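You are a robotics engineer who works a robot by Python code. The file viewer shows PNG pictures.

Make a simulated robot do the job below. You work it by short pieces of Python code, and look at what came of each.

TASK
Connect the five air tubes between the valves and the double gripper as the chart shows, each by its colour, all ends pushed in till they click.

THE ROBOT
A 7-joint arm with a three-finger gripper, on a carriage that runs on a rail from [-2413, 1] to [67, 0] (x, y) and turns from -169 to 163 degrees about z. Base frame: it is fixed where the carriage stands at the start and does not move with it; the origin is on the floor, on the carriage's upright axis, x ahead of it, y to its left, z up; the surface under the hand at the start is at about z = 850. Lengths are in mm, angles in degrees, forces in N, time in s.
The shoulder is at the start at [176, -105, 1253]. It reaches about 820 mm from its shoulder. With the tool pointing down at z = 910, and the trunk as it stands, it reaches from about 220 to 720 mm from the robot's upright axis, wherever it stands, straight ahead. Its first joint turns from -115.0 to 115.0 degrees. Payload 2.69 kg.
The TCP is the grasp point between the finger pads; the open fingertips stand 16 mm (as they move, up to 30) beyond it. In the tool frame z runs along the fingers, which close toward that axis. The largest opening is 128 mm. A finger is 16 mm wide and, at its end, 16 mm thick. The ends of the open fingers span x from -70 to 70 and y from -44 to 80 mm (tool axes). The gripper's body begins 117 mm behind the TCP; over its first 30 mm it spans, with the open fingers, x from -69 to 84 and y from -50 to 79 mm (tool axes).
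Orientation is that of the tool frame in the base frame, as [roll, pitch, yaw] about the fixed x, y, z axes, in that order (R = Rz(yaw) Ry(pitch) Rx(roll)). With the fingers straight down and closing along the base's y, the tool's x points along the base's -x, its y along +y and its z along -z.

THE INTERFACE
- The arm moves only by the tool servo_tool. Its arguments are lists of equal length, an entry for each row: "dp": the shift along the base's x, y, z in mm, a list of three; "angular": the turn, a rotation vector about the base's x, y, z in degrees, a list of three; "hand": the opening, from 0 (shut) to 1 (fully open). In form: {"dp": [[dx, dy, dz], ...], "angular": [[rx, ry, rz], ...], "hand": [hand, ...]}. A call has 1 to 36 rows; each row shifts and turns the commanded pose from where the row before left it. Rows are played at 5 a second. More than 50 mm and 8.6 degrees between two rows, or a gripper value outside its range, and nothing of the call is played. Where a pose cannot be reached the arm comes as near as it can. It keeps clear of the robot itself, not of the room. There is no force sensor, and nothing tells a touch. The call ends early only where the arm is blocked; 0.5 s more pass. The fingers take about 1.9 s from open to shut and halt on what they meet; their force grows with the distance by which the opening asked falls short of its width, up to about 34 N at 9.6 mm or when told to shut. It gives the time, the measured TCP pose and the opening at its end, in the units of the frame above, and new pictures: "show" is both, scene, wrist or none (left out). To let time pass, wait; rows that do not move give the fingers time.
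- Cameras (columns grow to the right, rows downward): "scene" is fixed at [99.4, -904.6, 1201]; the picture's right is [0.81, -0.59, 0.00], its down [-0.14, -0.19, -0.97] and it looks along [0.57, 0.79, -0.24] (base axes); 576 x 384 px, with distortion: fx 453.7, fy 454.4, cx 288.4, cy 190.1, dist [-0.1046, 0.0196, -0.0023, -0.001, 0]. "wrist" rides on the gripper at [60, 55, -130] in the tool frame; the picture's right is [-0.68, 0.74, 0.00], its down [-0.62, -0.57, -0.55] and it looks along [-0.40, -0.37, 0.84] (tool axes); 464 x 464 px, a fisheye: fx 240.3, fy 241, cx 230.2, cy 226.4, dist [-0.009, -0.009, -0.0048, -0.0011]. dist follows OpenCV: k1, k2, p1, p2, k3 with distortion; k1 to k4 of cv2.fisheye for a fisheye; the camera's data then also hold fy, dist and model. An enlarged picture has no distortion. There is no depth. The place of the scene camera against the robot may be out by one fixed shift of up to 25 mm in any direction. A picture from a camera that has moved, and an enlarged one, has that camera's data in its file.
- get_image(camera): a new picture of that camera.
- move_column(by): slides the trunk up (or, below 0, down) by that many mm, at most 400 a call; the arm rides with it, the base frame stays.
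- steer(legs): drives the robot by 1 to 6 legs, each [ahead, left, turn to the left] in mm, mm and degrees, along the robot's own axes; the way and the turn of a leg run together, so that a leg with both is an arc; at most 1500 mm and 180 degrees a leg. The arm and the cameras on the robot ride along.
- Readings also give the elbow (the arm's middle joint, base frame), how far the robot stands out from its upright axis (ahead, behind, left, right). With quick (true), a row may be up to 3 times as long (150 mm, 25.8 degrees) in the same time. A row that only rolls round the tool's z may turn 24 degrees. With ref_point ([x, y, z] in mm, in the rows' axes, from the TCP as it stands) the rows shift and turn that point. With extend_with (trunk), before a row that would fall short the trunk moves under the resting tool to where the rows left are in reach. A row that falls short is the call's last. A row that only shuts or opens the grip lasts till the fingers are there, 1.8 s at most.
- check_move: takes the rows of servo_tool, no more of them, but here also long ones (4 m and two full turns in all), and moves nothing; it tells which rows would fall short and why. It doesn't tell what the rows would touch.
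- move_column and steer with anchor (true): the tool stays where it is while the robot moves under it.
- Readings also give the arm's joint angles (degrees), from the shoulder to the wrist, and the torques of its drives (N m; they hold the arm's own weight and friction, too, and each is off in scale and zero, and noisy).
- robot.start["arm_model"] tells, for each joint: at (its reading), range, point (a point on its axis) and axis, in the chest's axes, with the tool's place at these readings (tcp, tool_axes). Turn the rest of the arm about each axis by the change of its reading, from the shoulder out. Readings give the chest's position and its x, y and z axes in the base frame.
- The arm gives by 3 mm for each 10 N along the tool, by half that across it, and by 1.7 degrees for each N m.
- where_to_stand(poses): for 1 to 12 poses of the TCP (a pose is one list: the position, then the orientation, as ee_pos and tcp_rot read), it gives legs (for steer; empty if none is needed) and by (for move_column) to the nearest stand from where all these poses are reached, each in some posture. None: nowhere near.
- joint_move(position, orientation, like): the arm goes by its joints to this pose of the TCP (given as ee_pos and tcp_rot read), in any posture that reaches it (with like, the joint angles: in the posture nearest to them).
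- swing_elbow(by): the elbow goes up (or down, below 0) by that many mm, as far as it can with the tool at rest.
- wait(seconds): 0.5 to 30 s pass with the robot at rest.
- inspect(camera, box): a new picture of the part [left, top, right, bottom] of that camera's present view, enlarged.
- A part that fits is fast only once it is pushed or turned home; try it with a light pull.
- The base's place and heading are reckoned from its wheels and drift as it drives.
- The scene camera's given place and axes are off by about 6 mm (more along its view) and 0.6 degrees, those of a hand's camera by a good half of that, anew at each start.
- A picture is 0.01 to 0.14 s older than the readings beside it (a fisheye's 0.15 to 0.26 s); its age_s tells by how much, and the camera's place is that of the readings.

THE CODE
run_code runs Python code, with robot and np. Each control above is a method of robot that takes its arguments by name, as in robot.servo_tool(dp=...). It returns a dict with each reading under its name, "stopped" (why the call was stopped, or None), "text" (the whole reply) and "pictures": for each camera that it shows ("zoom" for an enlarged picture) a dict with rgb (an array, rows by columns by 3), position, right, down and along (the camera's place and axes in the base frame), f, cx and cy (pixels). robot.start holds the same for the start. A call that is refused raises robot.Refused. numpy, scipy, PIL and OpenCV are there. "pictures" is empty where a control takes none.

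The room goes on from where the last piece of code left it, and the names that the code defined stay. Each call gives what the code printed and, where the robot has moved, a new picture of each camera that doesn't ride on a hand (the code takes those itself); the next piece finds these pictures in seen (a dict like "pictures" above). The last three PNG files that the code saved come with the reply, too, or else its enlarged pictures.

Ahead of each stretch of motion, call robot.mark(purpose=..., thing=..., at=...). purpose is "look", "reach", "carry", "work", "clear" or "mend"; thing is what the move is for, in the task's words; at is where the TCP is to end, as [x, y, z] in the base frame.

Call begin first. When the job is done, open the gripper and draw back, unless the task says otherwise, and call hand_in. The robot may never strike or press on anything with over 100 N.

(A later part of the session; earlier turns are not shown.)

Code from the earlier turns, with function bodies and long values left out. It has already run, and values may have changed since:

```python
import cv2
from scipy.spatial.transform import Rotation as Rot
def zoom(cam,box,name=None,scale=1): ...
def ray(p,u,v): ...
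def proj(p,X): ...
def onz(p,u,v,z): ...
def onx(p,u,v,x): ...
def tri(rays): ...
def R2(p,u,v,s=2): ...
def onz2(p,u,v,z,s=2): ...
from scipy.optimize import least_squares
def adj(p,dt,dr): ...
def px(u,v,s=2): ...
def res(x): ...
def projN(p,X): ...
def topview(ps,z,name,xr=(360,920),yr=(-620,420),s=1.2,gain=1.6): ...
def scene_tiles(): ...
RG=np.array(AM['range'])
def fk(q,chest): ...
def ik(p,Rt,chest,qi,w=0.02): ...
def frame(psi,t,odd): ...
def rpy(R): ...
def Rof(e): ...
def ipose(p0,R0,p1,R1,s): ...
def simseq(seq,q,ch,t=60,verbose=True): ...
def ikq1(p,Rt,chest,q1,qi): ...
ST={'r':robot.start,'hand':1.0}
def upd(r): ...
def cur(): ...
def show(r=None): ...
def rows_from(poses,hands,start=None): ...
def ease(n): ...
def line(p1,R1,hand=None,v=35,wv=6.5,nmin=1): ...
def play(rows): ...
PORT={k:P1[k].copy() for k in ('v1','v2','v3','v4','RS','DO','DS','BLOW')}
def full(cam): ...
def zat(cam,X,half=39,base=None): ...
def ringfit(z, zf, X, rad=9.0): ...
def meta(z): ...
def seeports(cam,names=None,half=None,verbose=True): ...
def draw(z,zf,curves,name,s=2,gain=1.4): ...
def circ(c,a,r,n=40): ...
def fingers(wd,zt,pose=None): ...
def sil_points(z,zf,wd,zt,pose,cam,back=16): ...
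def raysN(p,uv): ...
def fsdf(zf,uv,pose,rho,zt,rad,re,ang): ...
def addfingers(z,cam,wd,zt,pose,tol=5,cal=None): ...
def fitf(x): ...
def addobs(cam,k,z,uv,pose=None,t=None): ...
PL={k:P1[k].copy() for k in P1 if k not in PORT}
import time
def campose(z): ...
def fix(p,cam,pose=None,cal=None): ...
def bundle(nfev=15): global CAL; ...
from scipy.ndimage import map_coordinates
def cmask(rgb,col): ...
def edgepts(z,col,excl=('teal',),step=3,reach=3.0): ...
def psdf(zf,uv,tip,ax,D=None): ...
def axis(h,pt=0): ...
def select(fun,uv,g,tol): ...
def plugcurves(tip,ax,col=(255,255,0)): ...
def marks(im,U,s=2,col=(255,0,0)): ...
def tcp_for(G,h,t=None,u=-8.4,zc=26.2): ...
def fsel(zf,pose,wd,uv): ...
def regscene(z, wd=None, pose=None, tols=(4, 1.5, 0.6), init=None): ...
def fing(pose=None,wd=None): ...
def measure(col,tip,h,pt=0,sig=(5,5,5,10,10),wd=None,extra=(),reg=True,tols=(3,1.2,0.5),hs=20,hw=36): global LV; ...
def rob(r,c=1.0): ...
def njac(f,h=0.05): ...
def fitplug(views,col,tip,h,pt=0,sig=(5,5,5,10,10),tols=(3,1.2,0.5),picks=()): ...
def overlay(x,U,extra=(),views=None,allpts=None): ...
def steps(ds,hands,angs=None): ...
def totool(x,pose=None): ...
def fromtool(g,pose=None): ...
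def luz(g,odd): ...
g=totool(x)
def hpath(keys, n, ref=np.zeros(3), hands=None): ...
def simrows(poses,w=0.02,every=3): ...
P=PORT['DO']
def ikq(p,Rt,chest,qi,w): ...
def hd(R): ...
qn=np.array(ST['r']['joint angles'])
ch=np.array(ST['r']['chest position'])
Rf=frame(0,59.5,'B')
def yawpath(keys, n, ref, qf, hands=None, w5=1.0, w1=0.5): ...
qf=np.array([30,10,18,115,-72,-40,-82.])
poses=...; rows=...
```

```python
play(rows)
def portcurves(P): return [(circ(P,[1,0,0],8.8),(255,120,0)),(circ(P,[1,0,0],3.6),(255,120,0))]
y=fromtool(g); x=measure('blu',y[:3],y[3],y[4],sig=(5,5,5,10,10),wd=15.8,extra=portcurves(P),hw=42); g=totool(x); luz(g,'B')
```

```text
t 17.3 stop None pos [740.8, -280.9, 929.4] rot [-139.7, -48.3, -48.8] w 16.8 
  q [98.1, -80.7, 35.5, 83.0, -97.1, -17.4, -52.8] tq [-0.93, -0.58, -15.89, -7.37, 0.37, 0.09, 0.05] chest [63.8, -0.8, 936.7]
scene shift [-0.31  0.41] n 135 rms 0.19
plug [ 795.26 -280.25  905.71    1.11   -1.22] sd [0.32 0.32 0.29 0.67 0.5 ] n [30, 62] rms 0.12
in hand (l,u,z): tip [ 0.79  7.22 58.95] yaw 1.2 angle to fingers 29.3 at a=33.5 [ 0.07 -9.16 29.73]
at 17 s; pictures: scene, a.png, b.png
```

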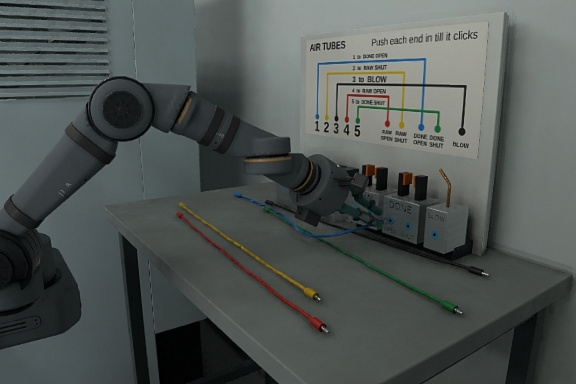

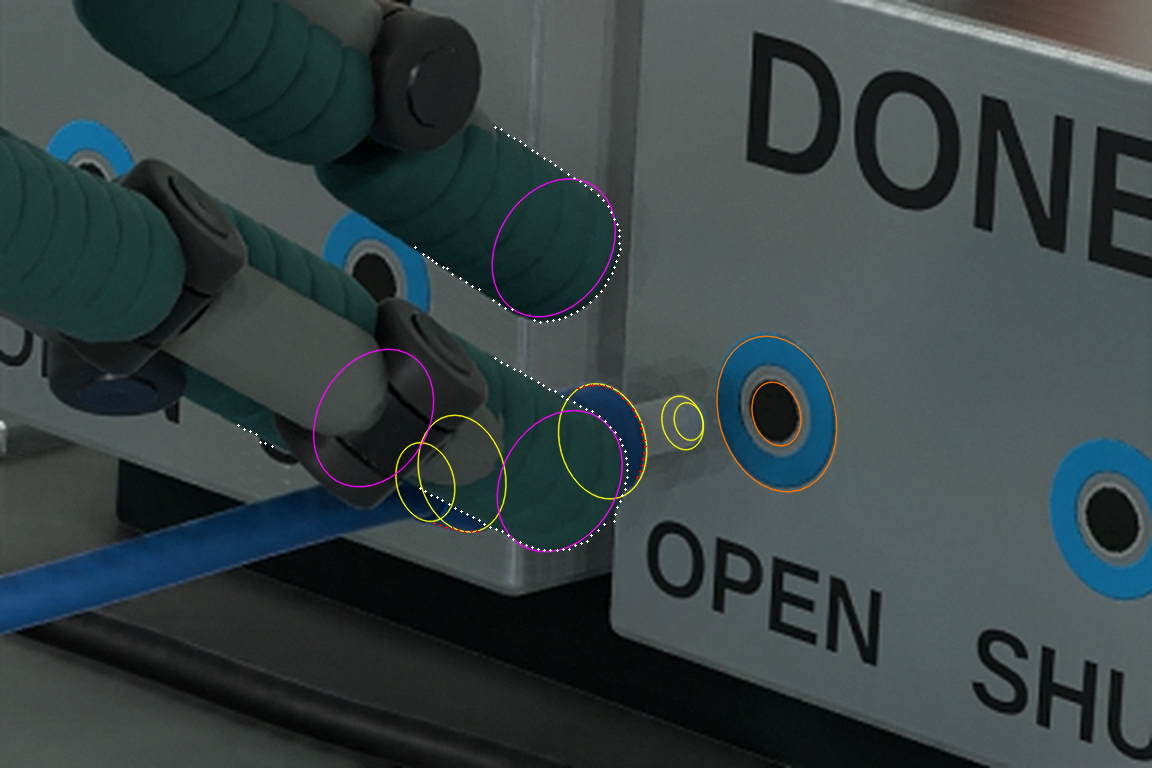

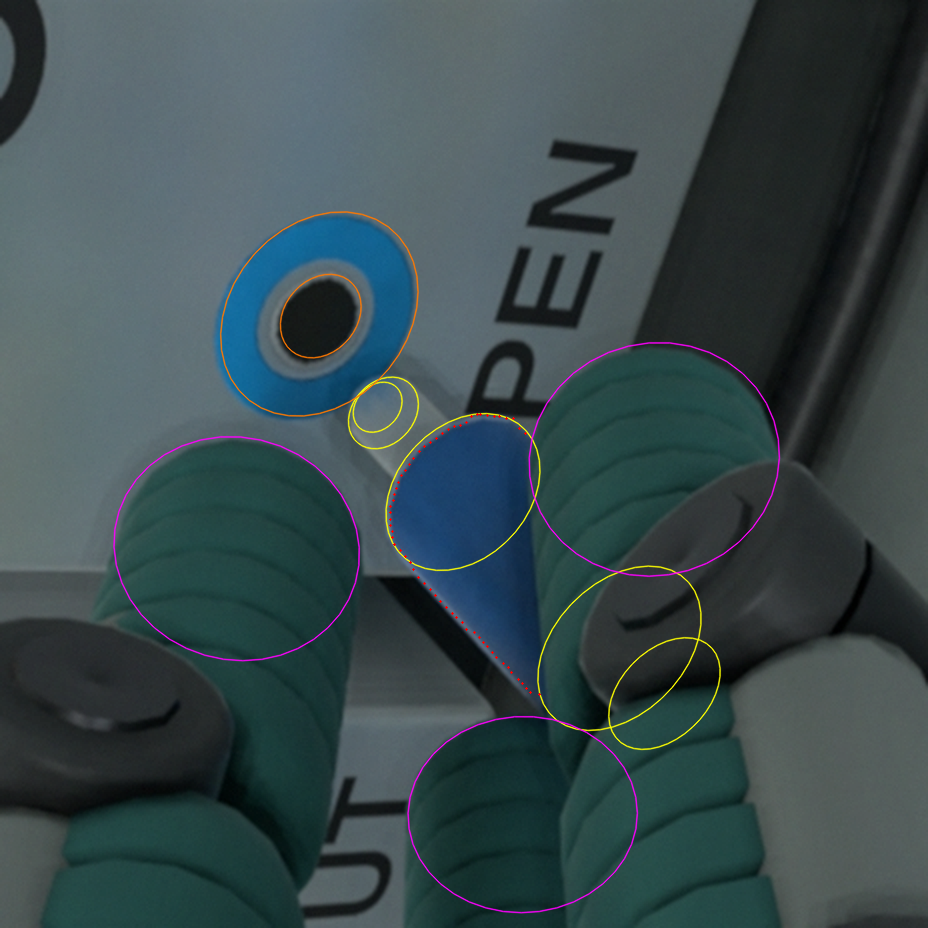

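```python
def ringcentre(z,zf,X):
    X=np.array(X,float); f=cv2.GaussianBlur(z['rgb'].astype(np.float32),(0,0),0.6); hsv=cv2.cvtColor(f/255,cv2.COLOR_RGB2HSV)
    an=np.linspace(0,2*np.pi,90,endpoint=False); e=np.c_[np.zeros(90),np.cos(an),np.sin(an)]
    for rng in (4,2,1.0):
        rr=np.linspace(8.85-rng,8.85+rng,41); G=X+e[:,None,:]*rr[None,:,None]; u,v=projN(zf,G)
        pr=np.stack([map_coordinates(f[...,c],[v,u],order=1) for c in range(3)],-1); b=(pr[...,2]-pr[...,0])
        gr=-np.diff(b,axis=1); gp=np.maximum(gr-0.4*gr.max(1,keepdims=True),0); rm=(gp*(rr[1:]+rr[:-1])/2).sum(1)/(gp.sum(1)+1e-9)
        def at(r):
            u,v=projN(zf,X+e*r[:,None]); return np.stack([map_coordinates(hsv[...,c],[v,u],order=0) for c in range(3)],-1)
        i_,o_=at(rm-1.0),at(rm+1.0)
        k=(i_[:,0]>190)&(i_[:,0]<212)&(i_[:,1]>0.5)&(o_[:,1]<0.33)&(o_[:,2]>0.6*np.median(o_[:,2]))
        if k.sum()<12: return None
        Q=(e*rm[:,None])[k,1:]; a=least_squares(lambda a:np.r_[rob((np.hypot(*(Q-a[:2]).T)-a[2])/0.08),(a[2]-8.85)/0.03],[0,0,8.85]).x
        X[1:]+=a[:2]
    return X,int(k.sum()),a[2]
def localport(name,views=None):
    rs=[]
    for z,zf in views or LV:
        c=ringcentre(z,zf,PORT[name]+ST.get('poff',0))
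        if c is None: print('no ring'); continue
        d=c[0]-zf['position']; rs.append((zf['position'],d/np.linalg.norm(d))); print('  ring',c[0]-PORT[name],c[1],round(c[2],2))
    A=np.diag([1/1.5**2,1e-4,1e-4]); b=A@PORT[name]
    for o,d in rs: M=(np.eye(3)-np.outer(d,d))/0.15**2; A=A+M; b=b+M@o
    X=np.linalg.solve(A,b); print('port',name,X,'miss',[round(float(np.linalg.norm(np.cross(X-o,d))),2) for o,d in rs]); return X
Pl=localport('DO'); print('tip-port',x[:3]-Pl)
```

```text
ring [0.   0.24 0.38] 90 8.74
  ring [0.   0.36 0.38] 85 8.79
port DO [ 807.87 -281.46  905.06] miss [0.03, 0.02]
tip-port [-12.61   1.2    0.65]
at 17 s; pictures: none, as the robot has not moved
```

```python
def tipmove(x,target,fr=(0.5,0.35,0.15),level=1.0,hand=0):
    p,R=cur(); a=axis(*x[3:]); w=np.cross(a,[1,0,0]); w=w*level
    d=np.array(target)-x[:3]; rows=steps([d*f for f in fr],[hand]*len(fr),[np.degrees(w)*f for f in fr])
    rows['ref_point']=[float(v) for v in x[:3]-p]; return play(rows)
def check(col,name,g,odd,wd=None,**kw):
    y=fromtool(g); x=measure(col,y[:3],y[3],y[4],sig=(2,2,2,3,3),wd=wd or ST['r']['gripper_width']-1,extra=portcurves(PORT[name]),hw=36,hs=16,tols=(1.5,0.8,0.5),**kw); g=totool(x); luz(g,odd)
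    Pl=localport(name); print('tip-port',x[:3]-Pl,'heading, pitch',x[3:]); return x,g,Pl
tipmove(x,Pl-[2.5,0,0])
x,g,Pl=check('blu','DO',g,'B')
```

```text
t 20.5 stop None pos [751.1, -279.4, 926.9] rot [-137.8, -49.0, -51.4] w 16.8 
  q [100.2, -83.6, 38.3, 79.7, -94.0, -15.5, -55.3] tq [-0.19, -0.7, -16.73, -7.08, 0.43, 0.06, -0.01] chest [63.9, -0.8, 936.7]
scene shift [-1.71  0.46] n 167 rms 0.17
plug [ 806.22 -279.4   904.4     0.77   -0.09] sd [0.29 0.33 0.28 0.69 0.52] n [41, 73] rms 0.11
in hand (l,u,z): tip [ 1.16  7.11 59.1 ] yaw 2.1 angle to fingers 29.0 at a=33.5 [-0.06 -9.11 29.82]
  ring [0.   2.03 0.08] 79 8.76
  ring [ 0.    2.37 -0.05] 58 8.83
port DO [ 808.03 -279.43  904.62] miss [0.11, 0.11]
tip-port [-1.8   0.03 -0.22] heading, pitch [ 0.77 -0.09]
at 21 s; pictures: scene, a.png, b.png
```

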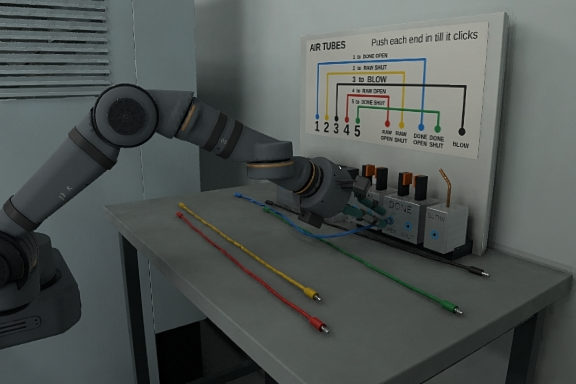

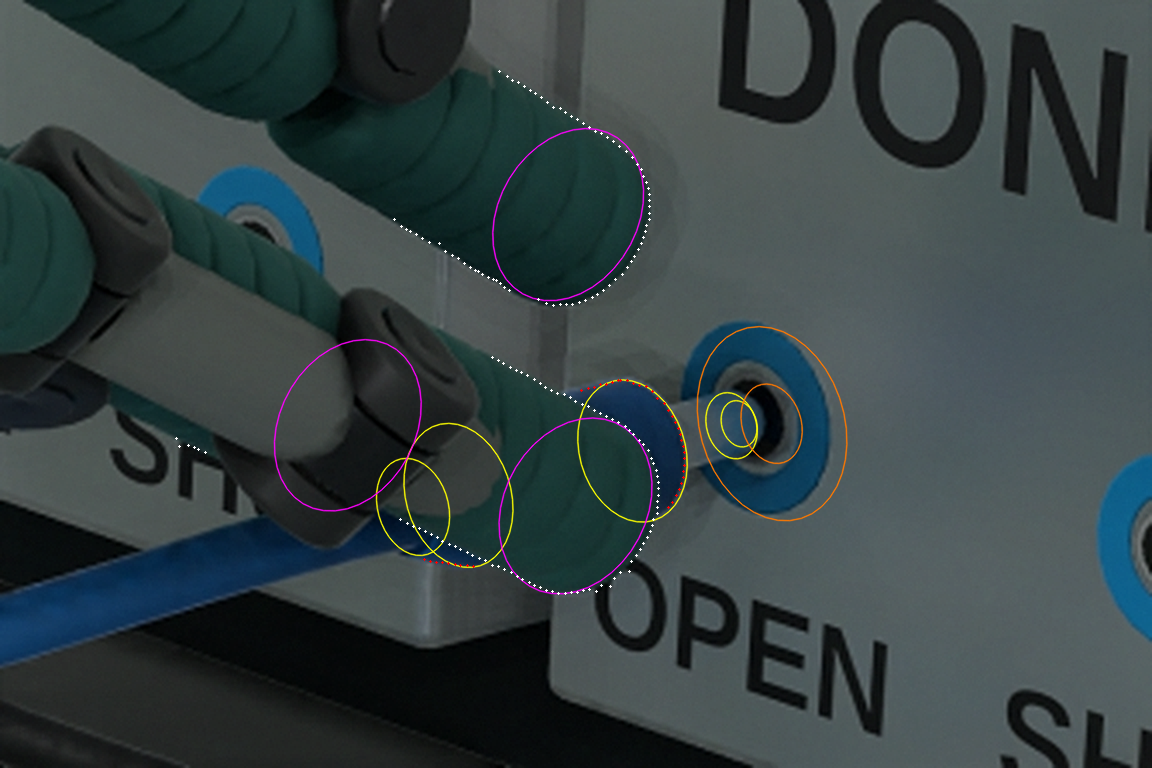

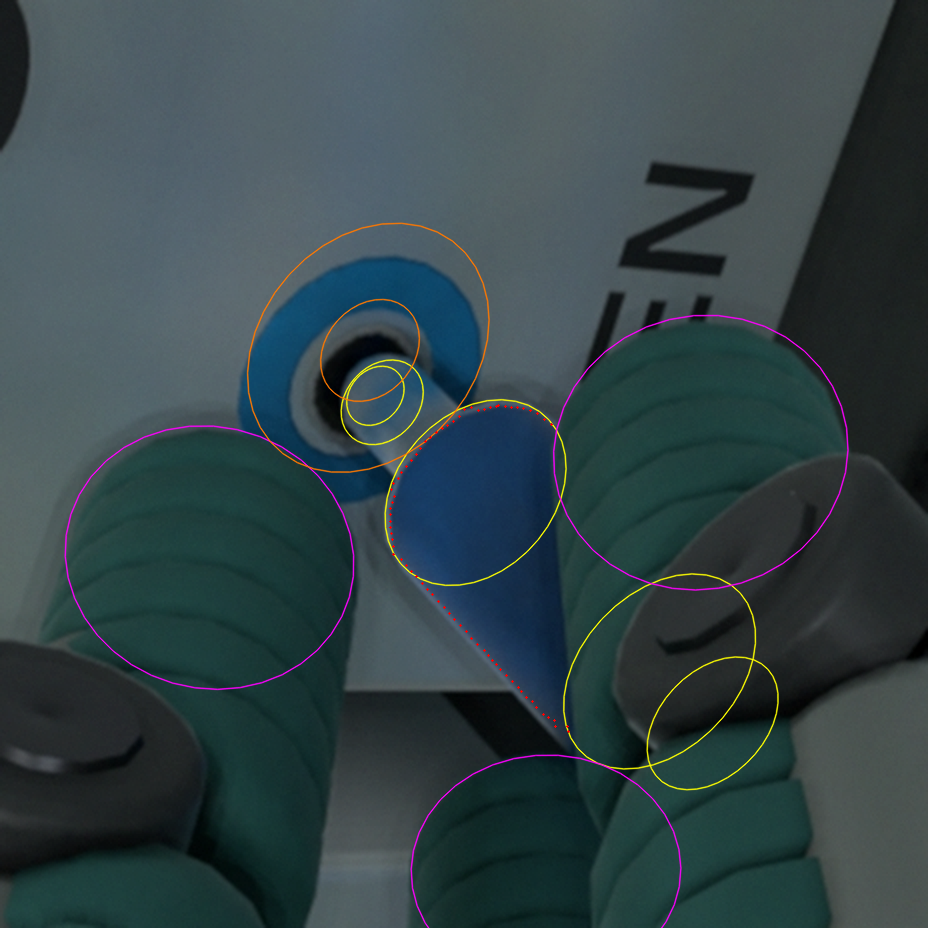

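```python
robot.mark(purpose='work',thing='blue tube, push into DONE OPEN',at=[768,-281,927])
play(steps([[3,0,0.15],[4,0,0],[4,0,0],[3,0,0],[2,0,0]],[0]*5))
x,g,Pl=check('blu','DO',g,'B')
```

```text
t 21.9 stop None pos [761.7, -280.6, 927.1] rot [-138.4, -48.7, -50.9] w 16.8 
  q [94.7, -78.2, 37.8, 80.3, -96.4, -15.5, -52.9] tq [-2.59, -1.03, -17.31, -9.52, 0.71, 0.63, 0.06] chest [62.6, -0.3, 937.9]
scene shift [-1.04  0.61] n 160 rms 0.19
plug [ 816.34 -280.    904.63    2.34    0.12] sd [0.35 0.41 0.34 0.89 0.56] n [35, 65] rms 0.16
in hand (l,u,z): tip [ 1.71  7.41 58.59] yaw 3.6 angle to fingers 29.7 at a=33.5 [-0.39 -9.15 29.55]
  ring [0.   1.2  0.39] 53 8.75
  ring [0.   1.33 0.31] 21 8.81
port DO [ 807.75 -280.56  905.09] miss [0.06, 0.06]
tip-port [ 8.59  0.55 -0.46] heading, pitch [2.34 0.12]
at 22 s; pictures: scene, a.png, b.png
```

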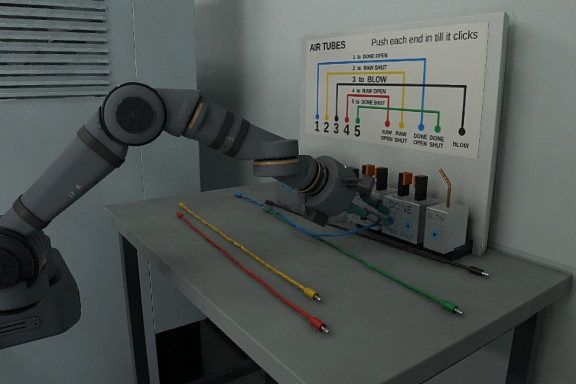

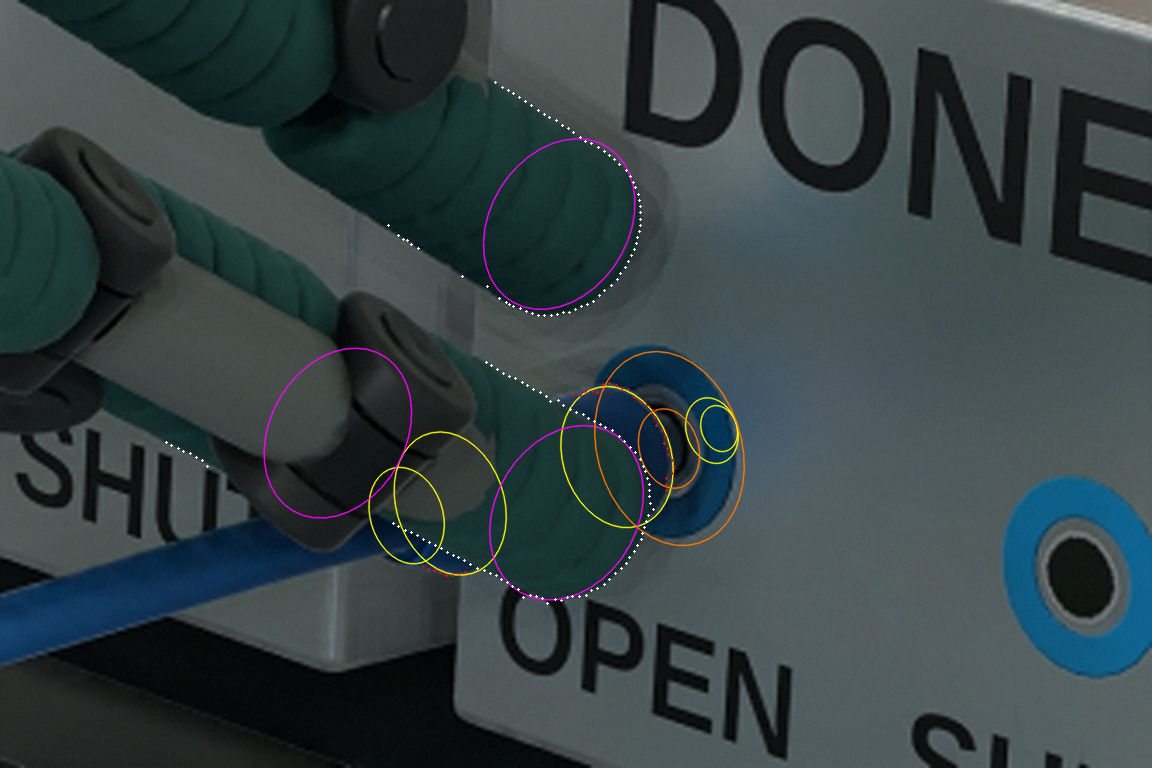

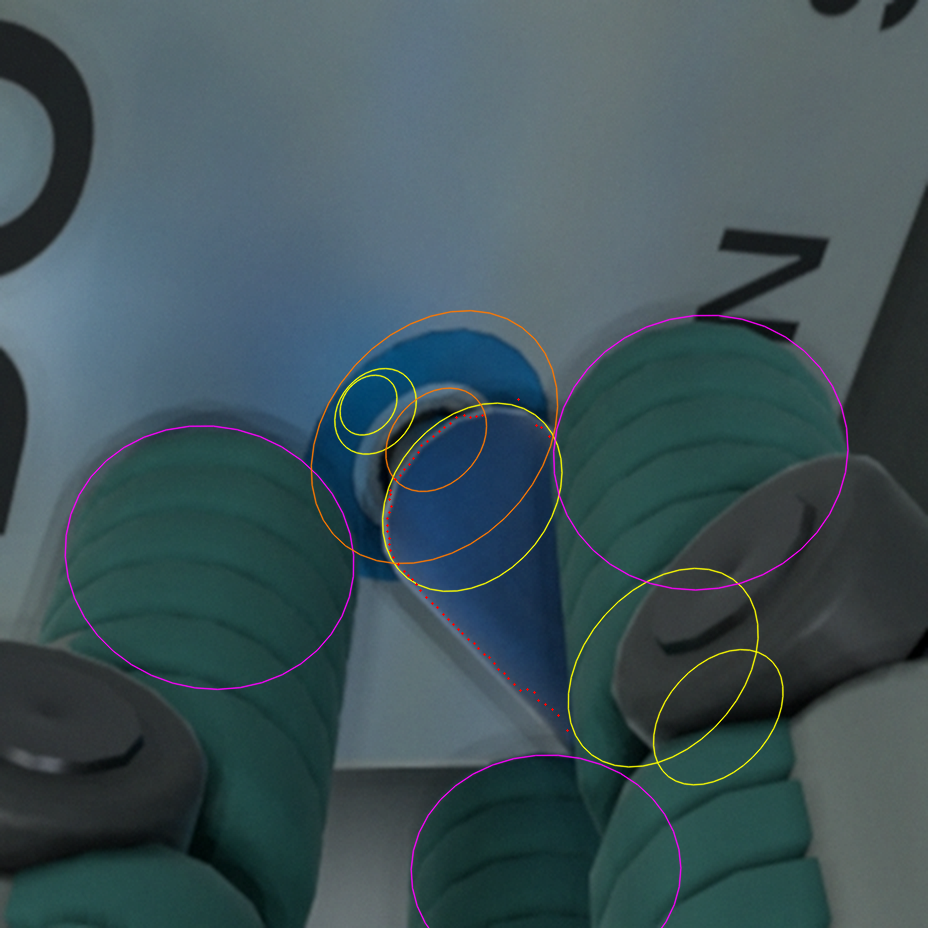

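```python
def jac(q):
    ch=np.zeros(3); p,R,_=fk(q,ch); X=p+R[:,2]*40; J=[]
    for i in range(7):
        d=np.array(q,float); d[i]+=0.01; p2,R2_,_=fk(d,ch); J.append((p2+R2_[:,2]*40-X)/np.radians(0.01)/1000)
    return np.array(J)
def force(ref):
    r=ST['r']; dt=np.array(r['joint torques'])-np.array(ref['joint torques']); J=jac(np.array(r['joint angles'])); w=1/np.array([.4,.4,.7,.4,.15,.15,.1])
    F=np.linalg.lstsq(J*w[:,None],dt*w,rcond=None)[0]; print('push force (N)',F.round(1)); return F
REF={'joint torques':[-0.19,-0.7,-16.73,-7.08,0.43,0.06,-0.01]}
force(REF)
play(steps([[2.5,0,0],[2.5,0,0],[2,0,0]],[0]*3)); force(REF)
x,g,Pl=check('blu','DO',g,'B')
```

```text
push force (N) [11.4 -1.5 -0.3]
t 22.6 stop None pos [766.9, -280.7, 927.5] rot [-138.4, -48.6, -50.7] w 16.8 
  q [92.5, -76.0, 37.8, 80.2, -97.3, -15.8, -52.0] tq [-3.74, -0.98, -16.39, -10.15, 0.83, 1.1, 0.06] chest [61.6, 0.2, 936.8]
push force (N) [18.5 -2.9 -2.3]
scene shift [-1.15  0.88] n 166 rms 0.19
plug [ 821.26 -280.56  905.49    1.37    0.65] sd [0.31 0.4  0.31 0.82 0.53] n [41, 56] rms 0.12
in hand (l,u,z): tip [ 1.03  7.74 58.13] yaw 2.4 angle to fingers 30.3 at a=33.5 [-0.39 -9.13 29.22]
  ring [0.   1.43 0.56] 42 8.75
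  ring [0.   0.58 1.91] 18 8.75
port DO [ 808.37 -280.47  905.56] miss [0.59, 0.59]
tip-port [12.89 -0.09 -0.07] heading, pitch [1.37 0.65]
at 23 s; pictures: scene, a.png, b.png
```

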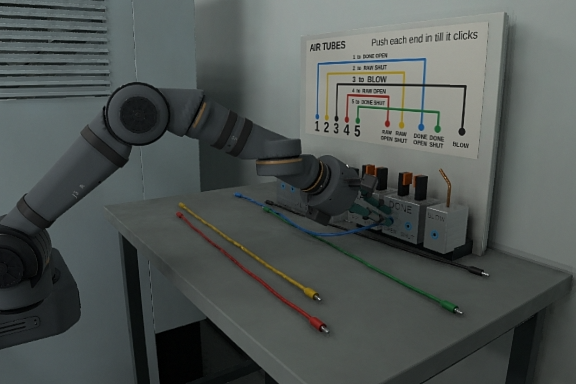

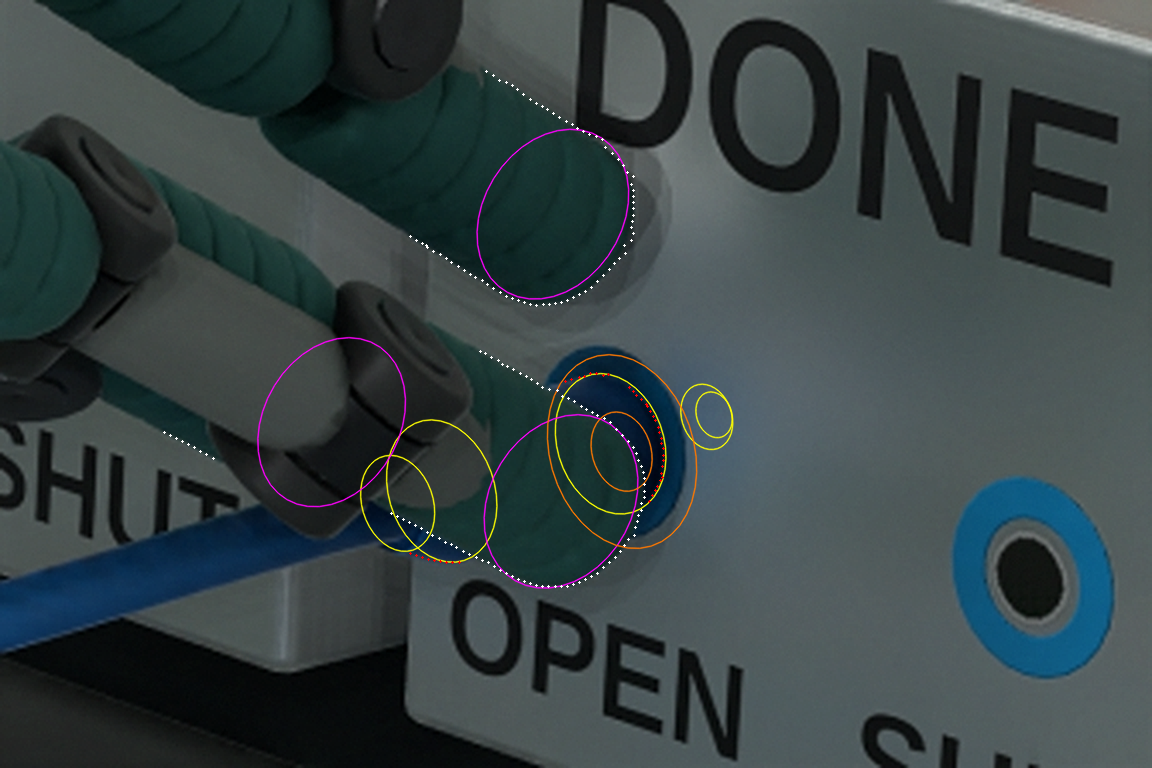

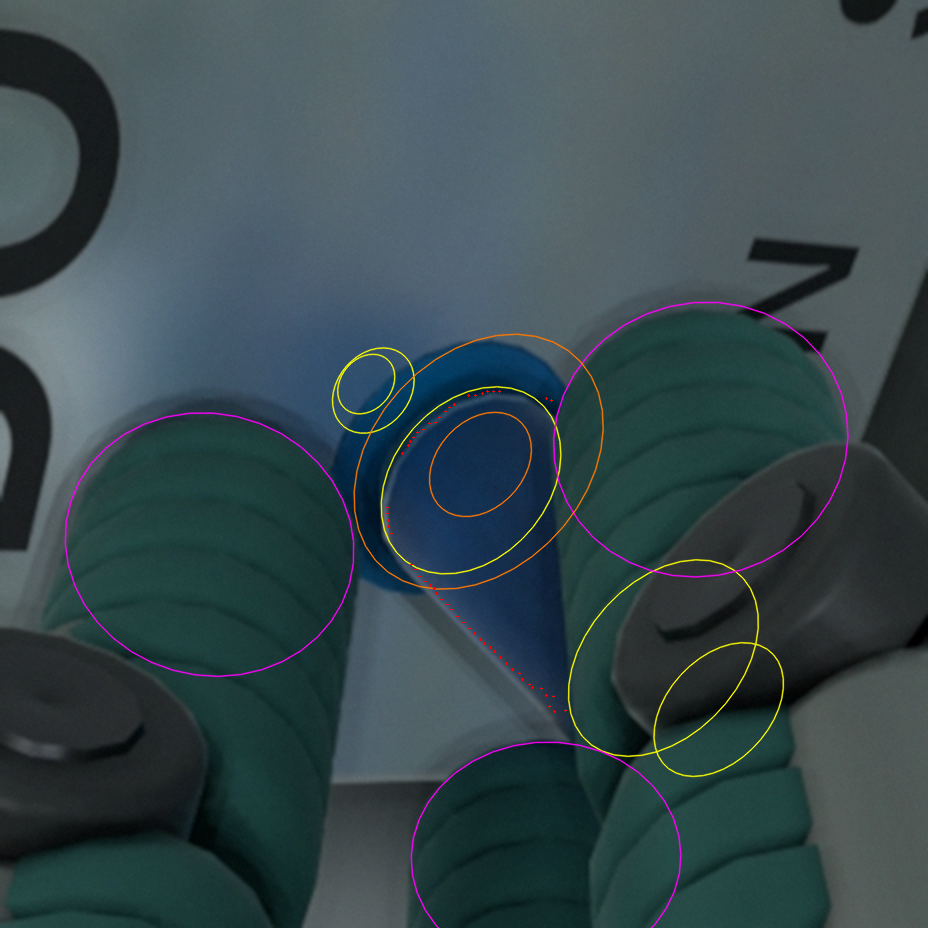

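```python
play(steps([[2,0,0],[1.5,0,0]],[0]*2)); force(REF)
x,g,Pl=check('blu','DO',g,'B')
```

```text
t 23.2 stop None pos [767.1, -280.8, 927.7] rot [-138.8, -48.3, -50.3] w 16.8 
  q [91.0, -74.4, 37.4, 80.8, -98.2, -15.9, -51.1] tq [-4.78, -1.43, -16.31, -12.02, 1.13, 1.43, 0.02] chest [59.9, 0.6, 938.8]
push force (N) [24.9 -3.7 -2.1]
scene shift [-1.12  0.82] n 167 rms 0.19
plug [ 821.64 -280.02  905.32    2.22    0.48] sd [0.31 0.34 0.29 0.72 0.54] n [38, 59] rms 0.15
in hand (l,u,z): tip [ 1.56  7.9  58.4 ] yaw 3.2 angle to fingers 30.5 at a=33.5 [-0.3  -9.07 29.58]
  ring [0.   1.4  0.49] 42 8.77
  ring [0.   1.73 0.04] 19 8.82
port DO [ 807.49 -280.42  905.18] miss [0.21, 0.21]
tip-port [14.14  0.4   0.14] heading, pitch [2.22 0.48]
at 23 s; pictures: scene, a.png, b.png
```

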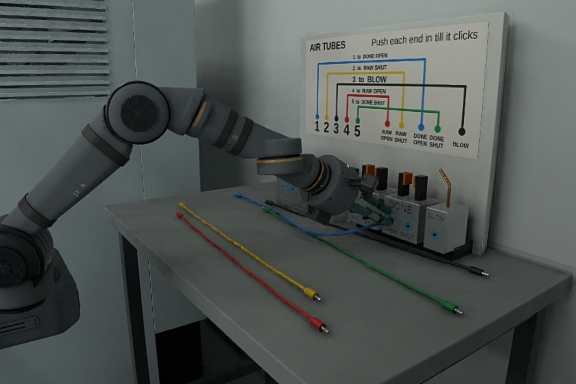

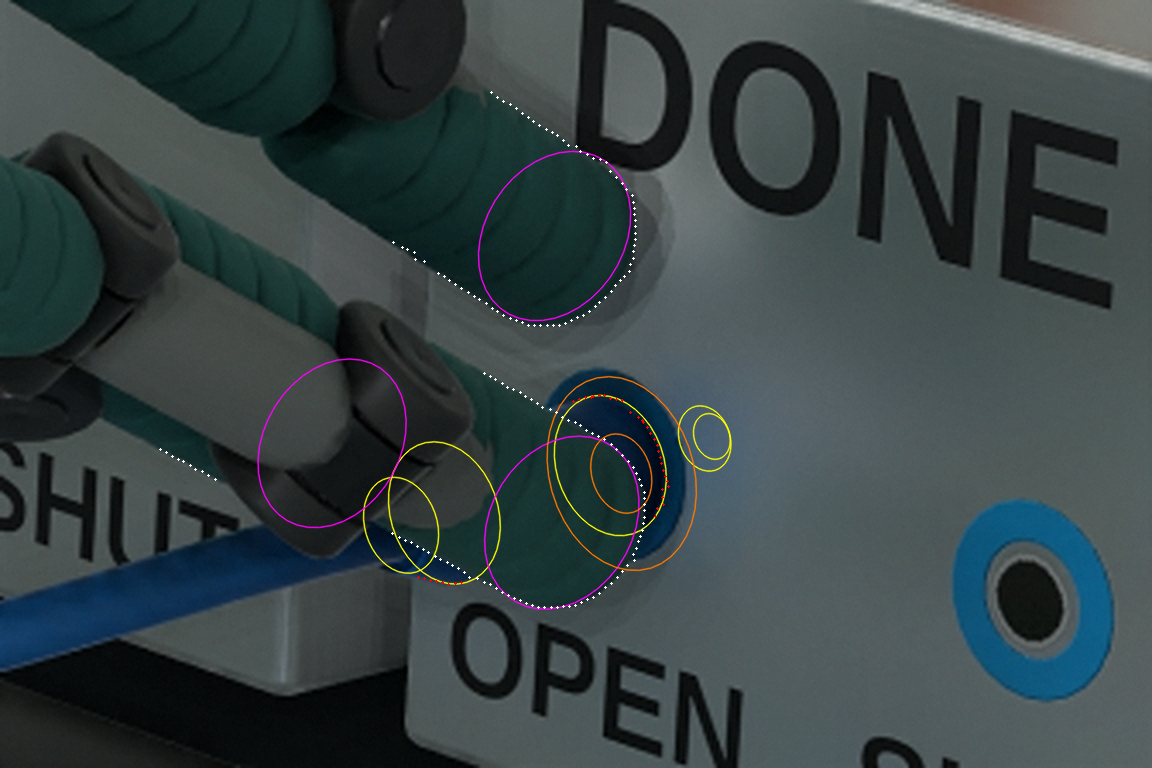

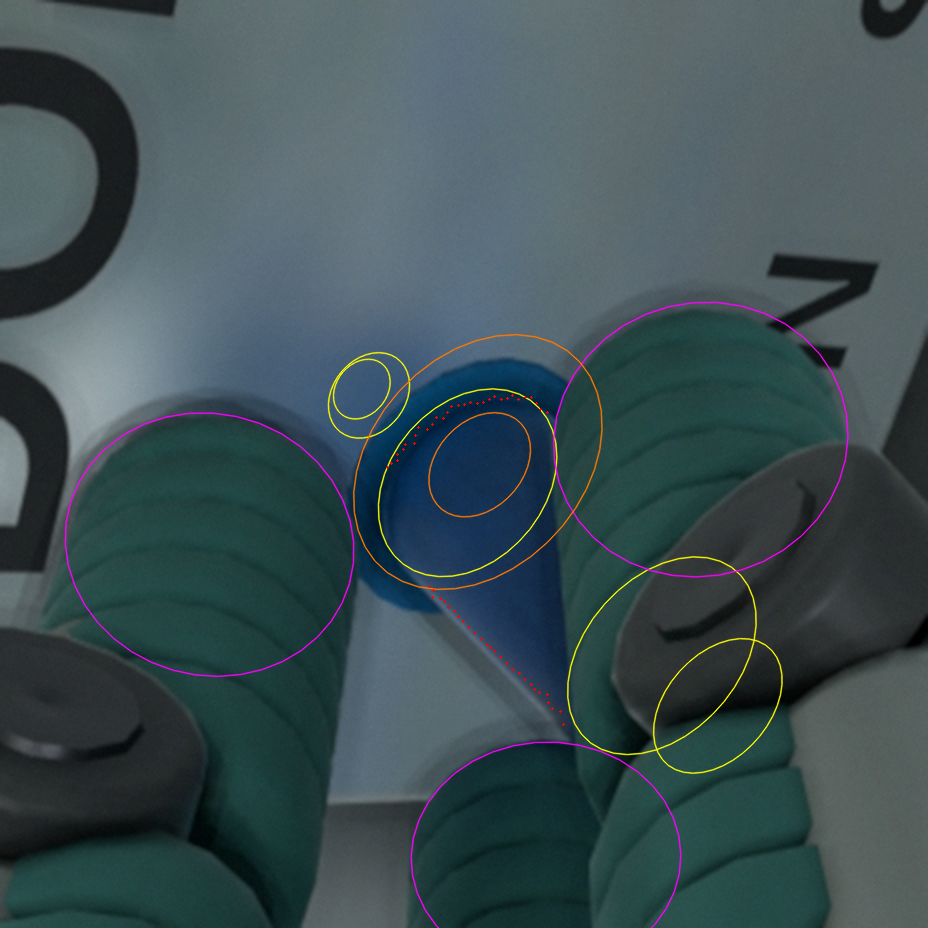

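```python
play(steps([[-6,0,0],[-6,0,0],[-4,0,0],[0,0,0]],[0]*4)); force(REF); time.sleep(0.3)
x,g,Pl=check('blu','DO',g,'B')
```

```text
t 24.1 stop None pos [766.5, -280.5, 927.0] rot [-137.4, -49.3, -51.8] w 16.8 
  q [96.9, -80.8, 39.2, 78.4, -94.1, -15.1, -55.1] tq [0.62, 0.12, -16.42, -4.76, -0.06, -0.31, 0.07] chest [65.9, -0.2, 938.2]
push force (N) [-7.1  1.  -1.1]
scene shift [-1.01  0.52] n 130 rms 0.30
plug [ 822.2  -279.59  904.89    2.17    0.82] sd [0.33 0.38 0.33 0.78 0.63] n [32, 51] rms 0.11
in hand (l,u,z): tip [ 2.2   7.31 59.44] yaw 3.6 angle to fingers 29.5 at a=33.5 [ 0.12 -9.15 30.34]
  ring [0.   1.26 0.22] 44 8.76
  ring [0.   1.81 0.08] 16 8.82
port DO [ 808.23 -279.94  904.64] miss [0.18, 0.17]
tip-port [13.96  0.35  0.25] heading, pitch [2.17 0.82]
at 24 s; pictures: scene, a.png, b.png
```

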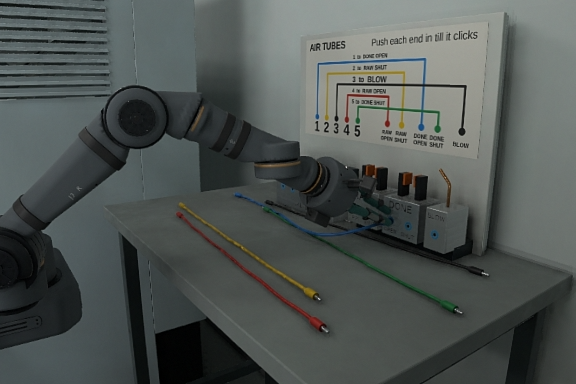

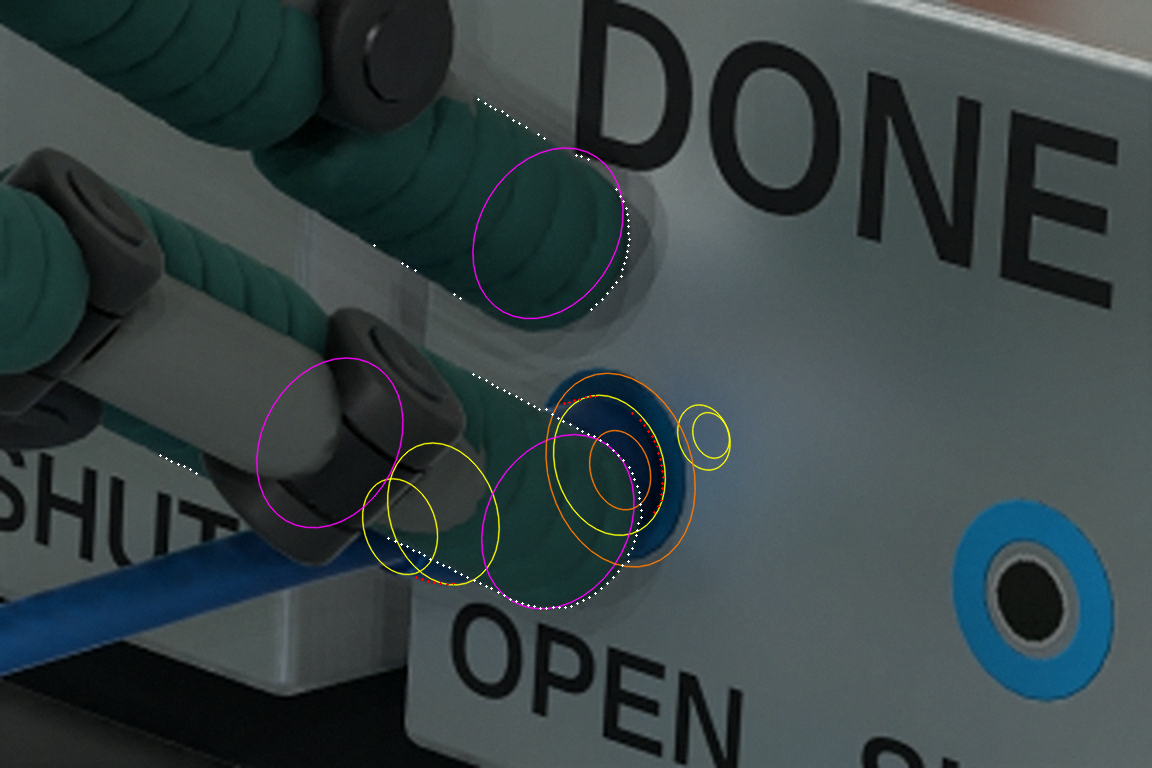

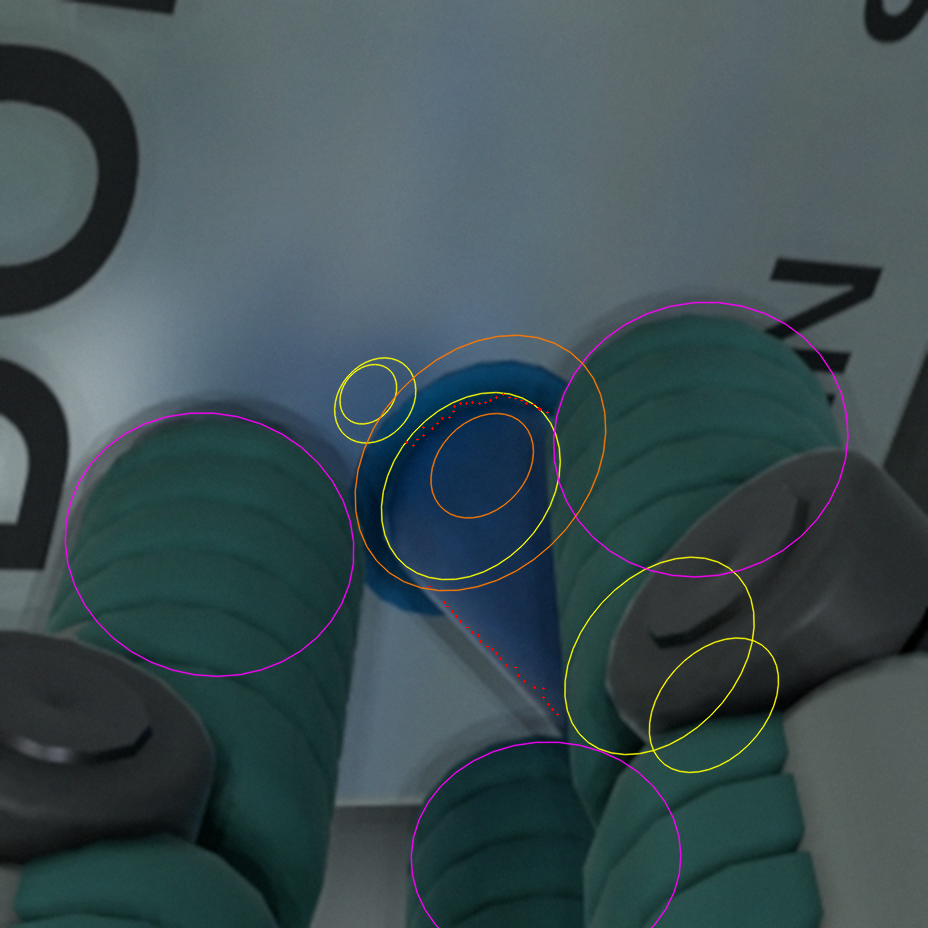

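```python
robot.mark(purpose='clear',thing='blue tube at DONE OPEN',at=[690,-250,1010])
play(steps([[1.5,0,0],[-2,0,3],[-10,0,13],[-20,8,25],[-25,14,28],[-15,10,15]],[0.2]*6))
time.sleep(0.3)
def table_view(name='top.png'):
    T=[zoom('scene',b) for b in ([90,150,390,350],[250,170,550,370],[150,170,300,270],[250,170,400,270],[350,200,500,300])]
    topview([fix(p,'scene') for p in T],853.5,name)
table_view()
z=zoom('scene',[220,150,520,350],'a.png',2)
z=zat('scene',PORT['DO']-[15,0,0],16); draw(z,z,[],'b.png',gain=1.8)
```

```text
t 25.8 stop None pos [689.3, -251.8, 1009.1] rot [-138.1, -49.1, -51.4] w 25.7 
  q [86.6, -70.9, 12.6, 101.7, -109.9, -15.5, -38.6] tq [-0.87, -0.4, -11.45, -7.68, 0.32, 0.48, 0.06] chest [62.9, 0.1, 937.4]
at 26 s; pictures: scene, top.png, a.png, b.png
```

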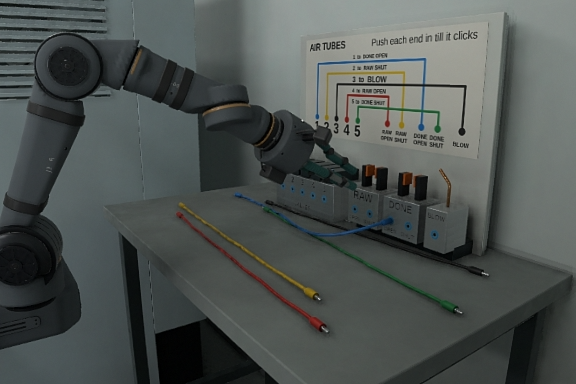

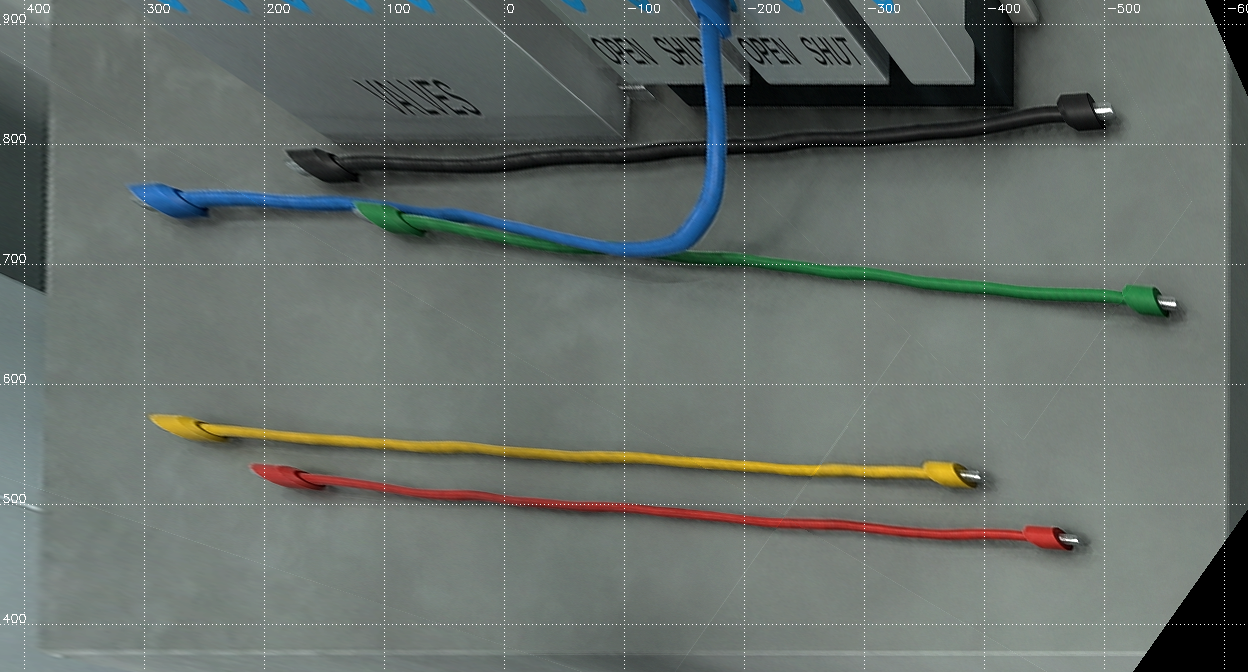

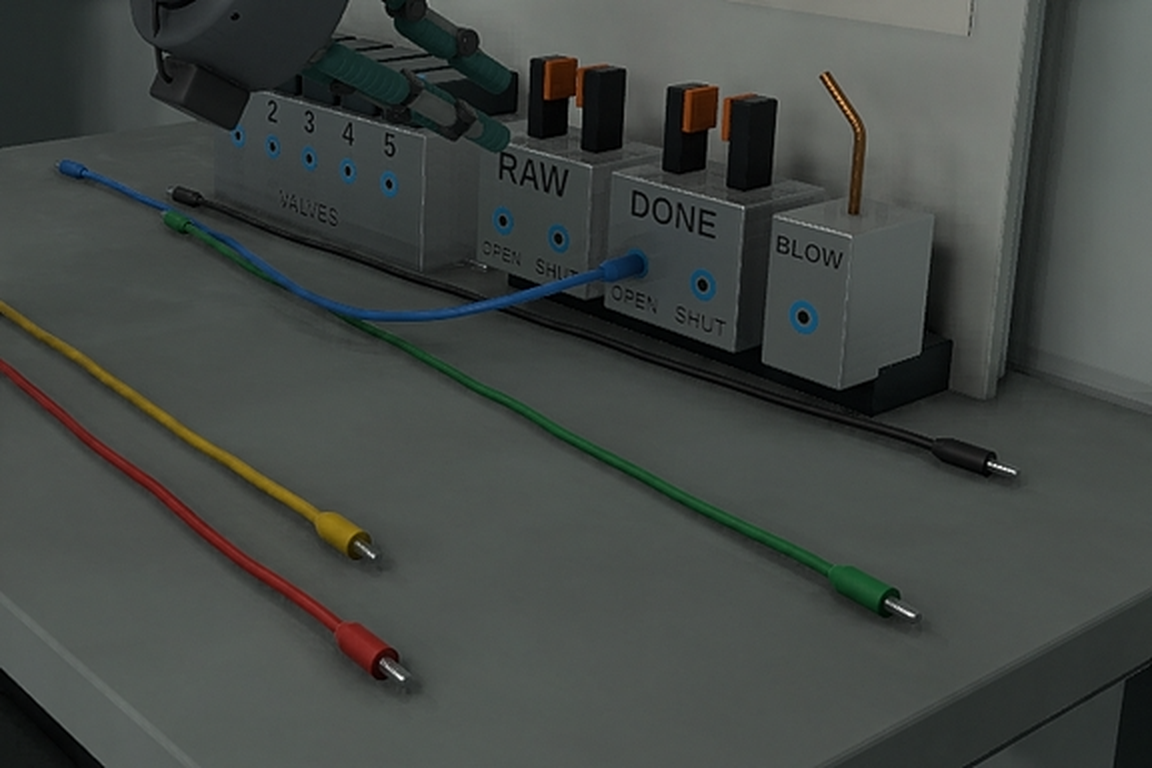

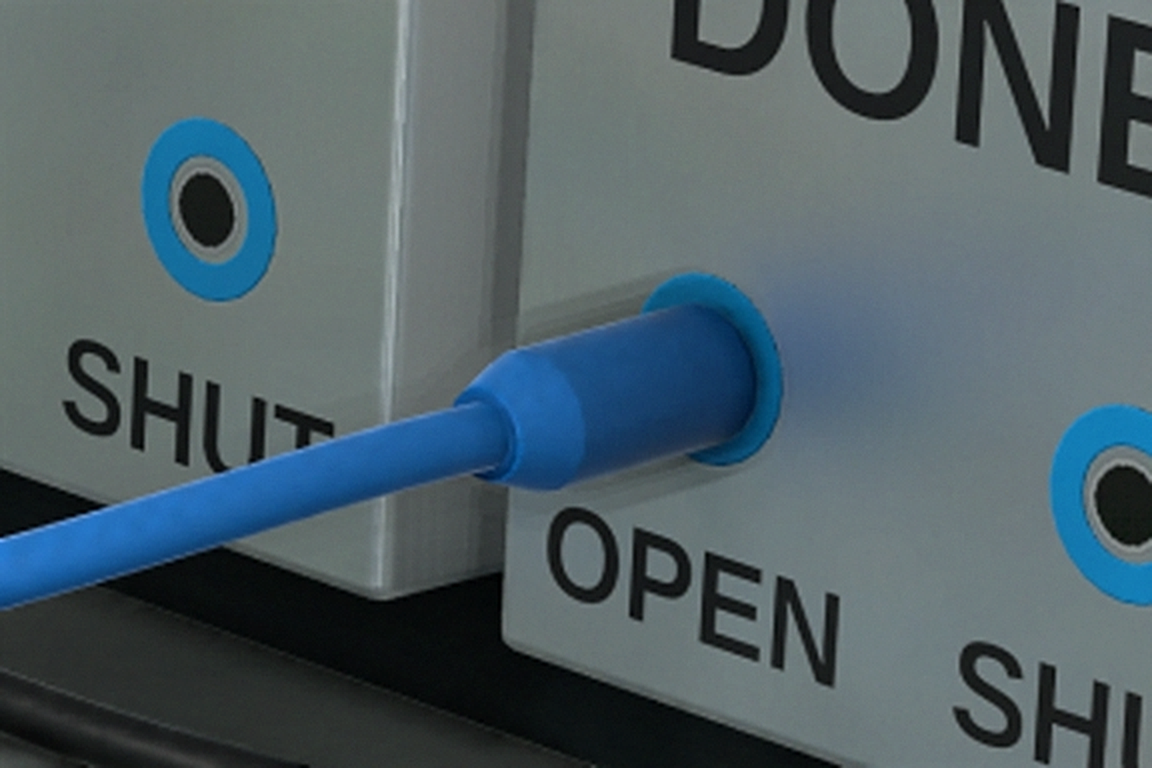

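```python
def jplan(p1,R1,qi,w=(.3,0,0,0,.001,.001,.001),n=11):
    qn=np.array(ST['r']['joint angles']); ch=np.array(ST['r']['chest position'])
    qf,e=ikq(np.array(p1,float),R1,ch,np.array(qi,float),np.array(w)); print(np.round(qf,1),round(e,2))
    for s in np.linspace(0,1,n):
        a,b,pts=fk(qn+(qf-qn)*s,ch); print('   tcp',np.round(a),'tips',np.round(a+b[:,2]*30),'body',np.round(a-b[:,2]*150),np.round(hd(b)))
    return qf
def jmove(p1,R1,qf):
    r=upd(robot.joint_move(position=[float(v) for v in p1],orientation=[float(v) for v in rpy(R1)],like=[float(v) for v in qf])); show(r); return r
p1=[705,35,945];R1=frame(83,60,'A')
qf=jplan(p1,R1,[10,0,40,80,30,100,-60])
z=zat('scene',PL['grnL']-[0,30,0],20); draw(z,z,[],'a.png',gain=1.8)
```

```text
[ 10.   14.2  38.7  73.3  18.6 113.6 -64.9] 0.0
   tcp [ 689. -251. 1010.] tips [ 715. -252.  995.] body [ 558. -248. 1083.] [ -2.  61. 120.]
   tcp [ 723. -312. 1027.] tips [ 749. -319. 1014.] body [ 590. -279. 1089.] [-14.  66. 131.]
   tcp [ 732. -369. 1020.] tips [ 756. -381. 1008.] body [ 611. -307. 1083.] [-27.  65. 143.]
   tcp [ 722. -407.  991.] tips [ 742. -423.  976.] body [ 622. -325. 1067.] [-39.  60. 154.]
   tcp [ 699. -415.  946.] tips [ 714. -433.  926.] body [ 626. -328. 1043.] [-50.  49. 164.]
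   tcp [ 675. -388.  895.] tips [ 684. -403.  871.] body [ 629. -313. 1016.] [-58.  36. 173.]
   tcp [ 657. -326.  852.] tips [ 662. -335.  824.] body [ 633. -281.  993.] [ -62.   20. -177.]
   tcp [ 651. -238.  829.] tips [ 653. -238.  799.] body [ 641. -236.  979.] [  -9.    4. -113.]
   tcp [ 659. -138.  836.] tips [ 660. -128.  807.] body [ 654. -185.  978.] [ 84.  19. -11.]
   tcp [679. -41. 875.] tips [681. -23. 852.] body [ 671. -135.  992.] [85. 39. -3.]
   tcp [705.  35. 945.] tips [708.  61. 930.] body [ 689.  -94. 1020.] [83. 60. -0.]
at 26 s; pictures: a.png
```

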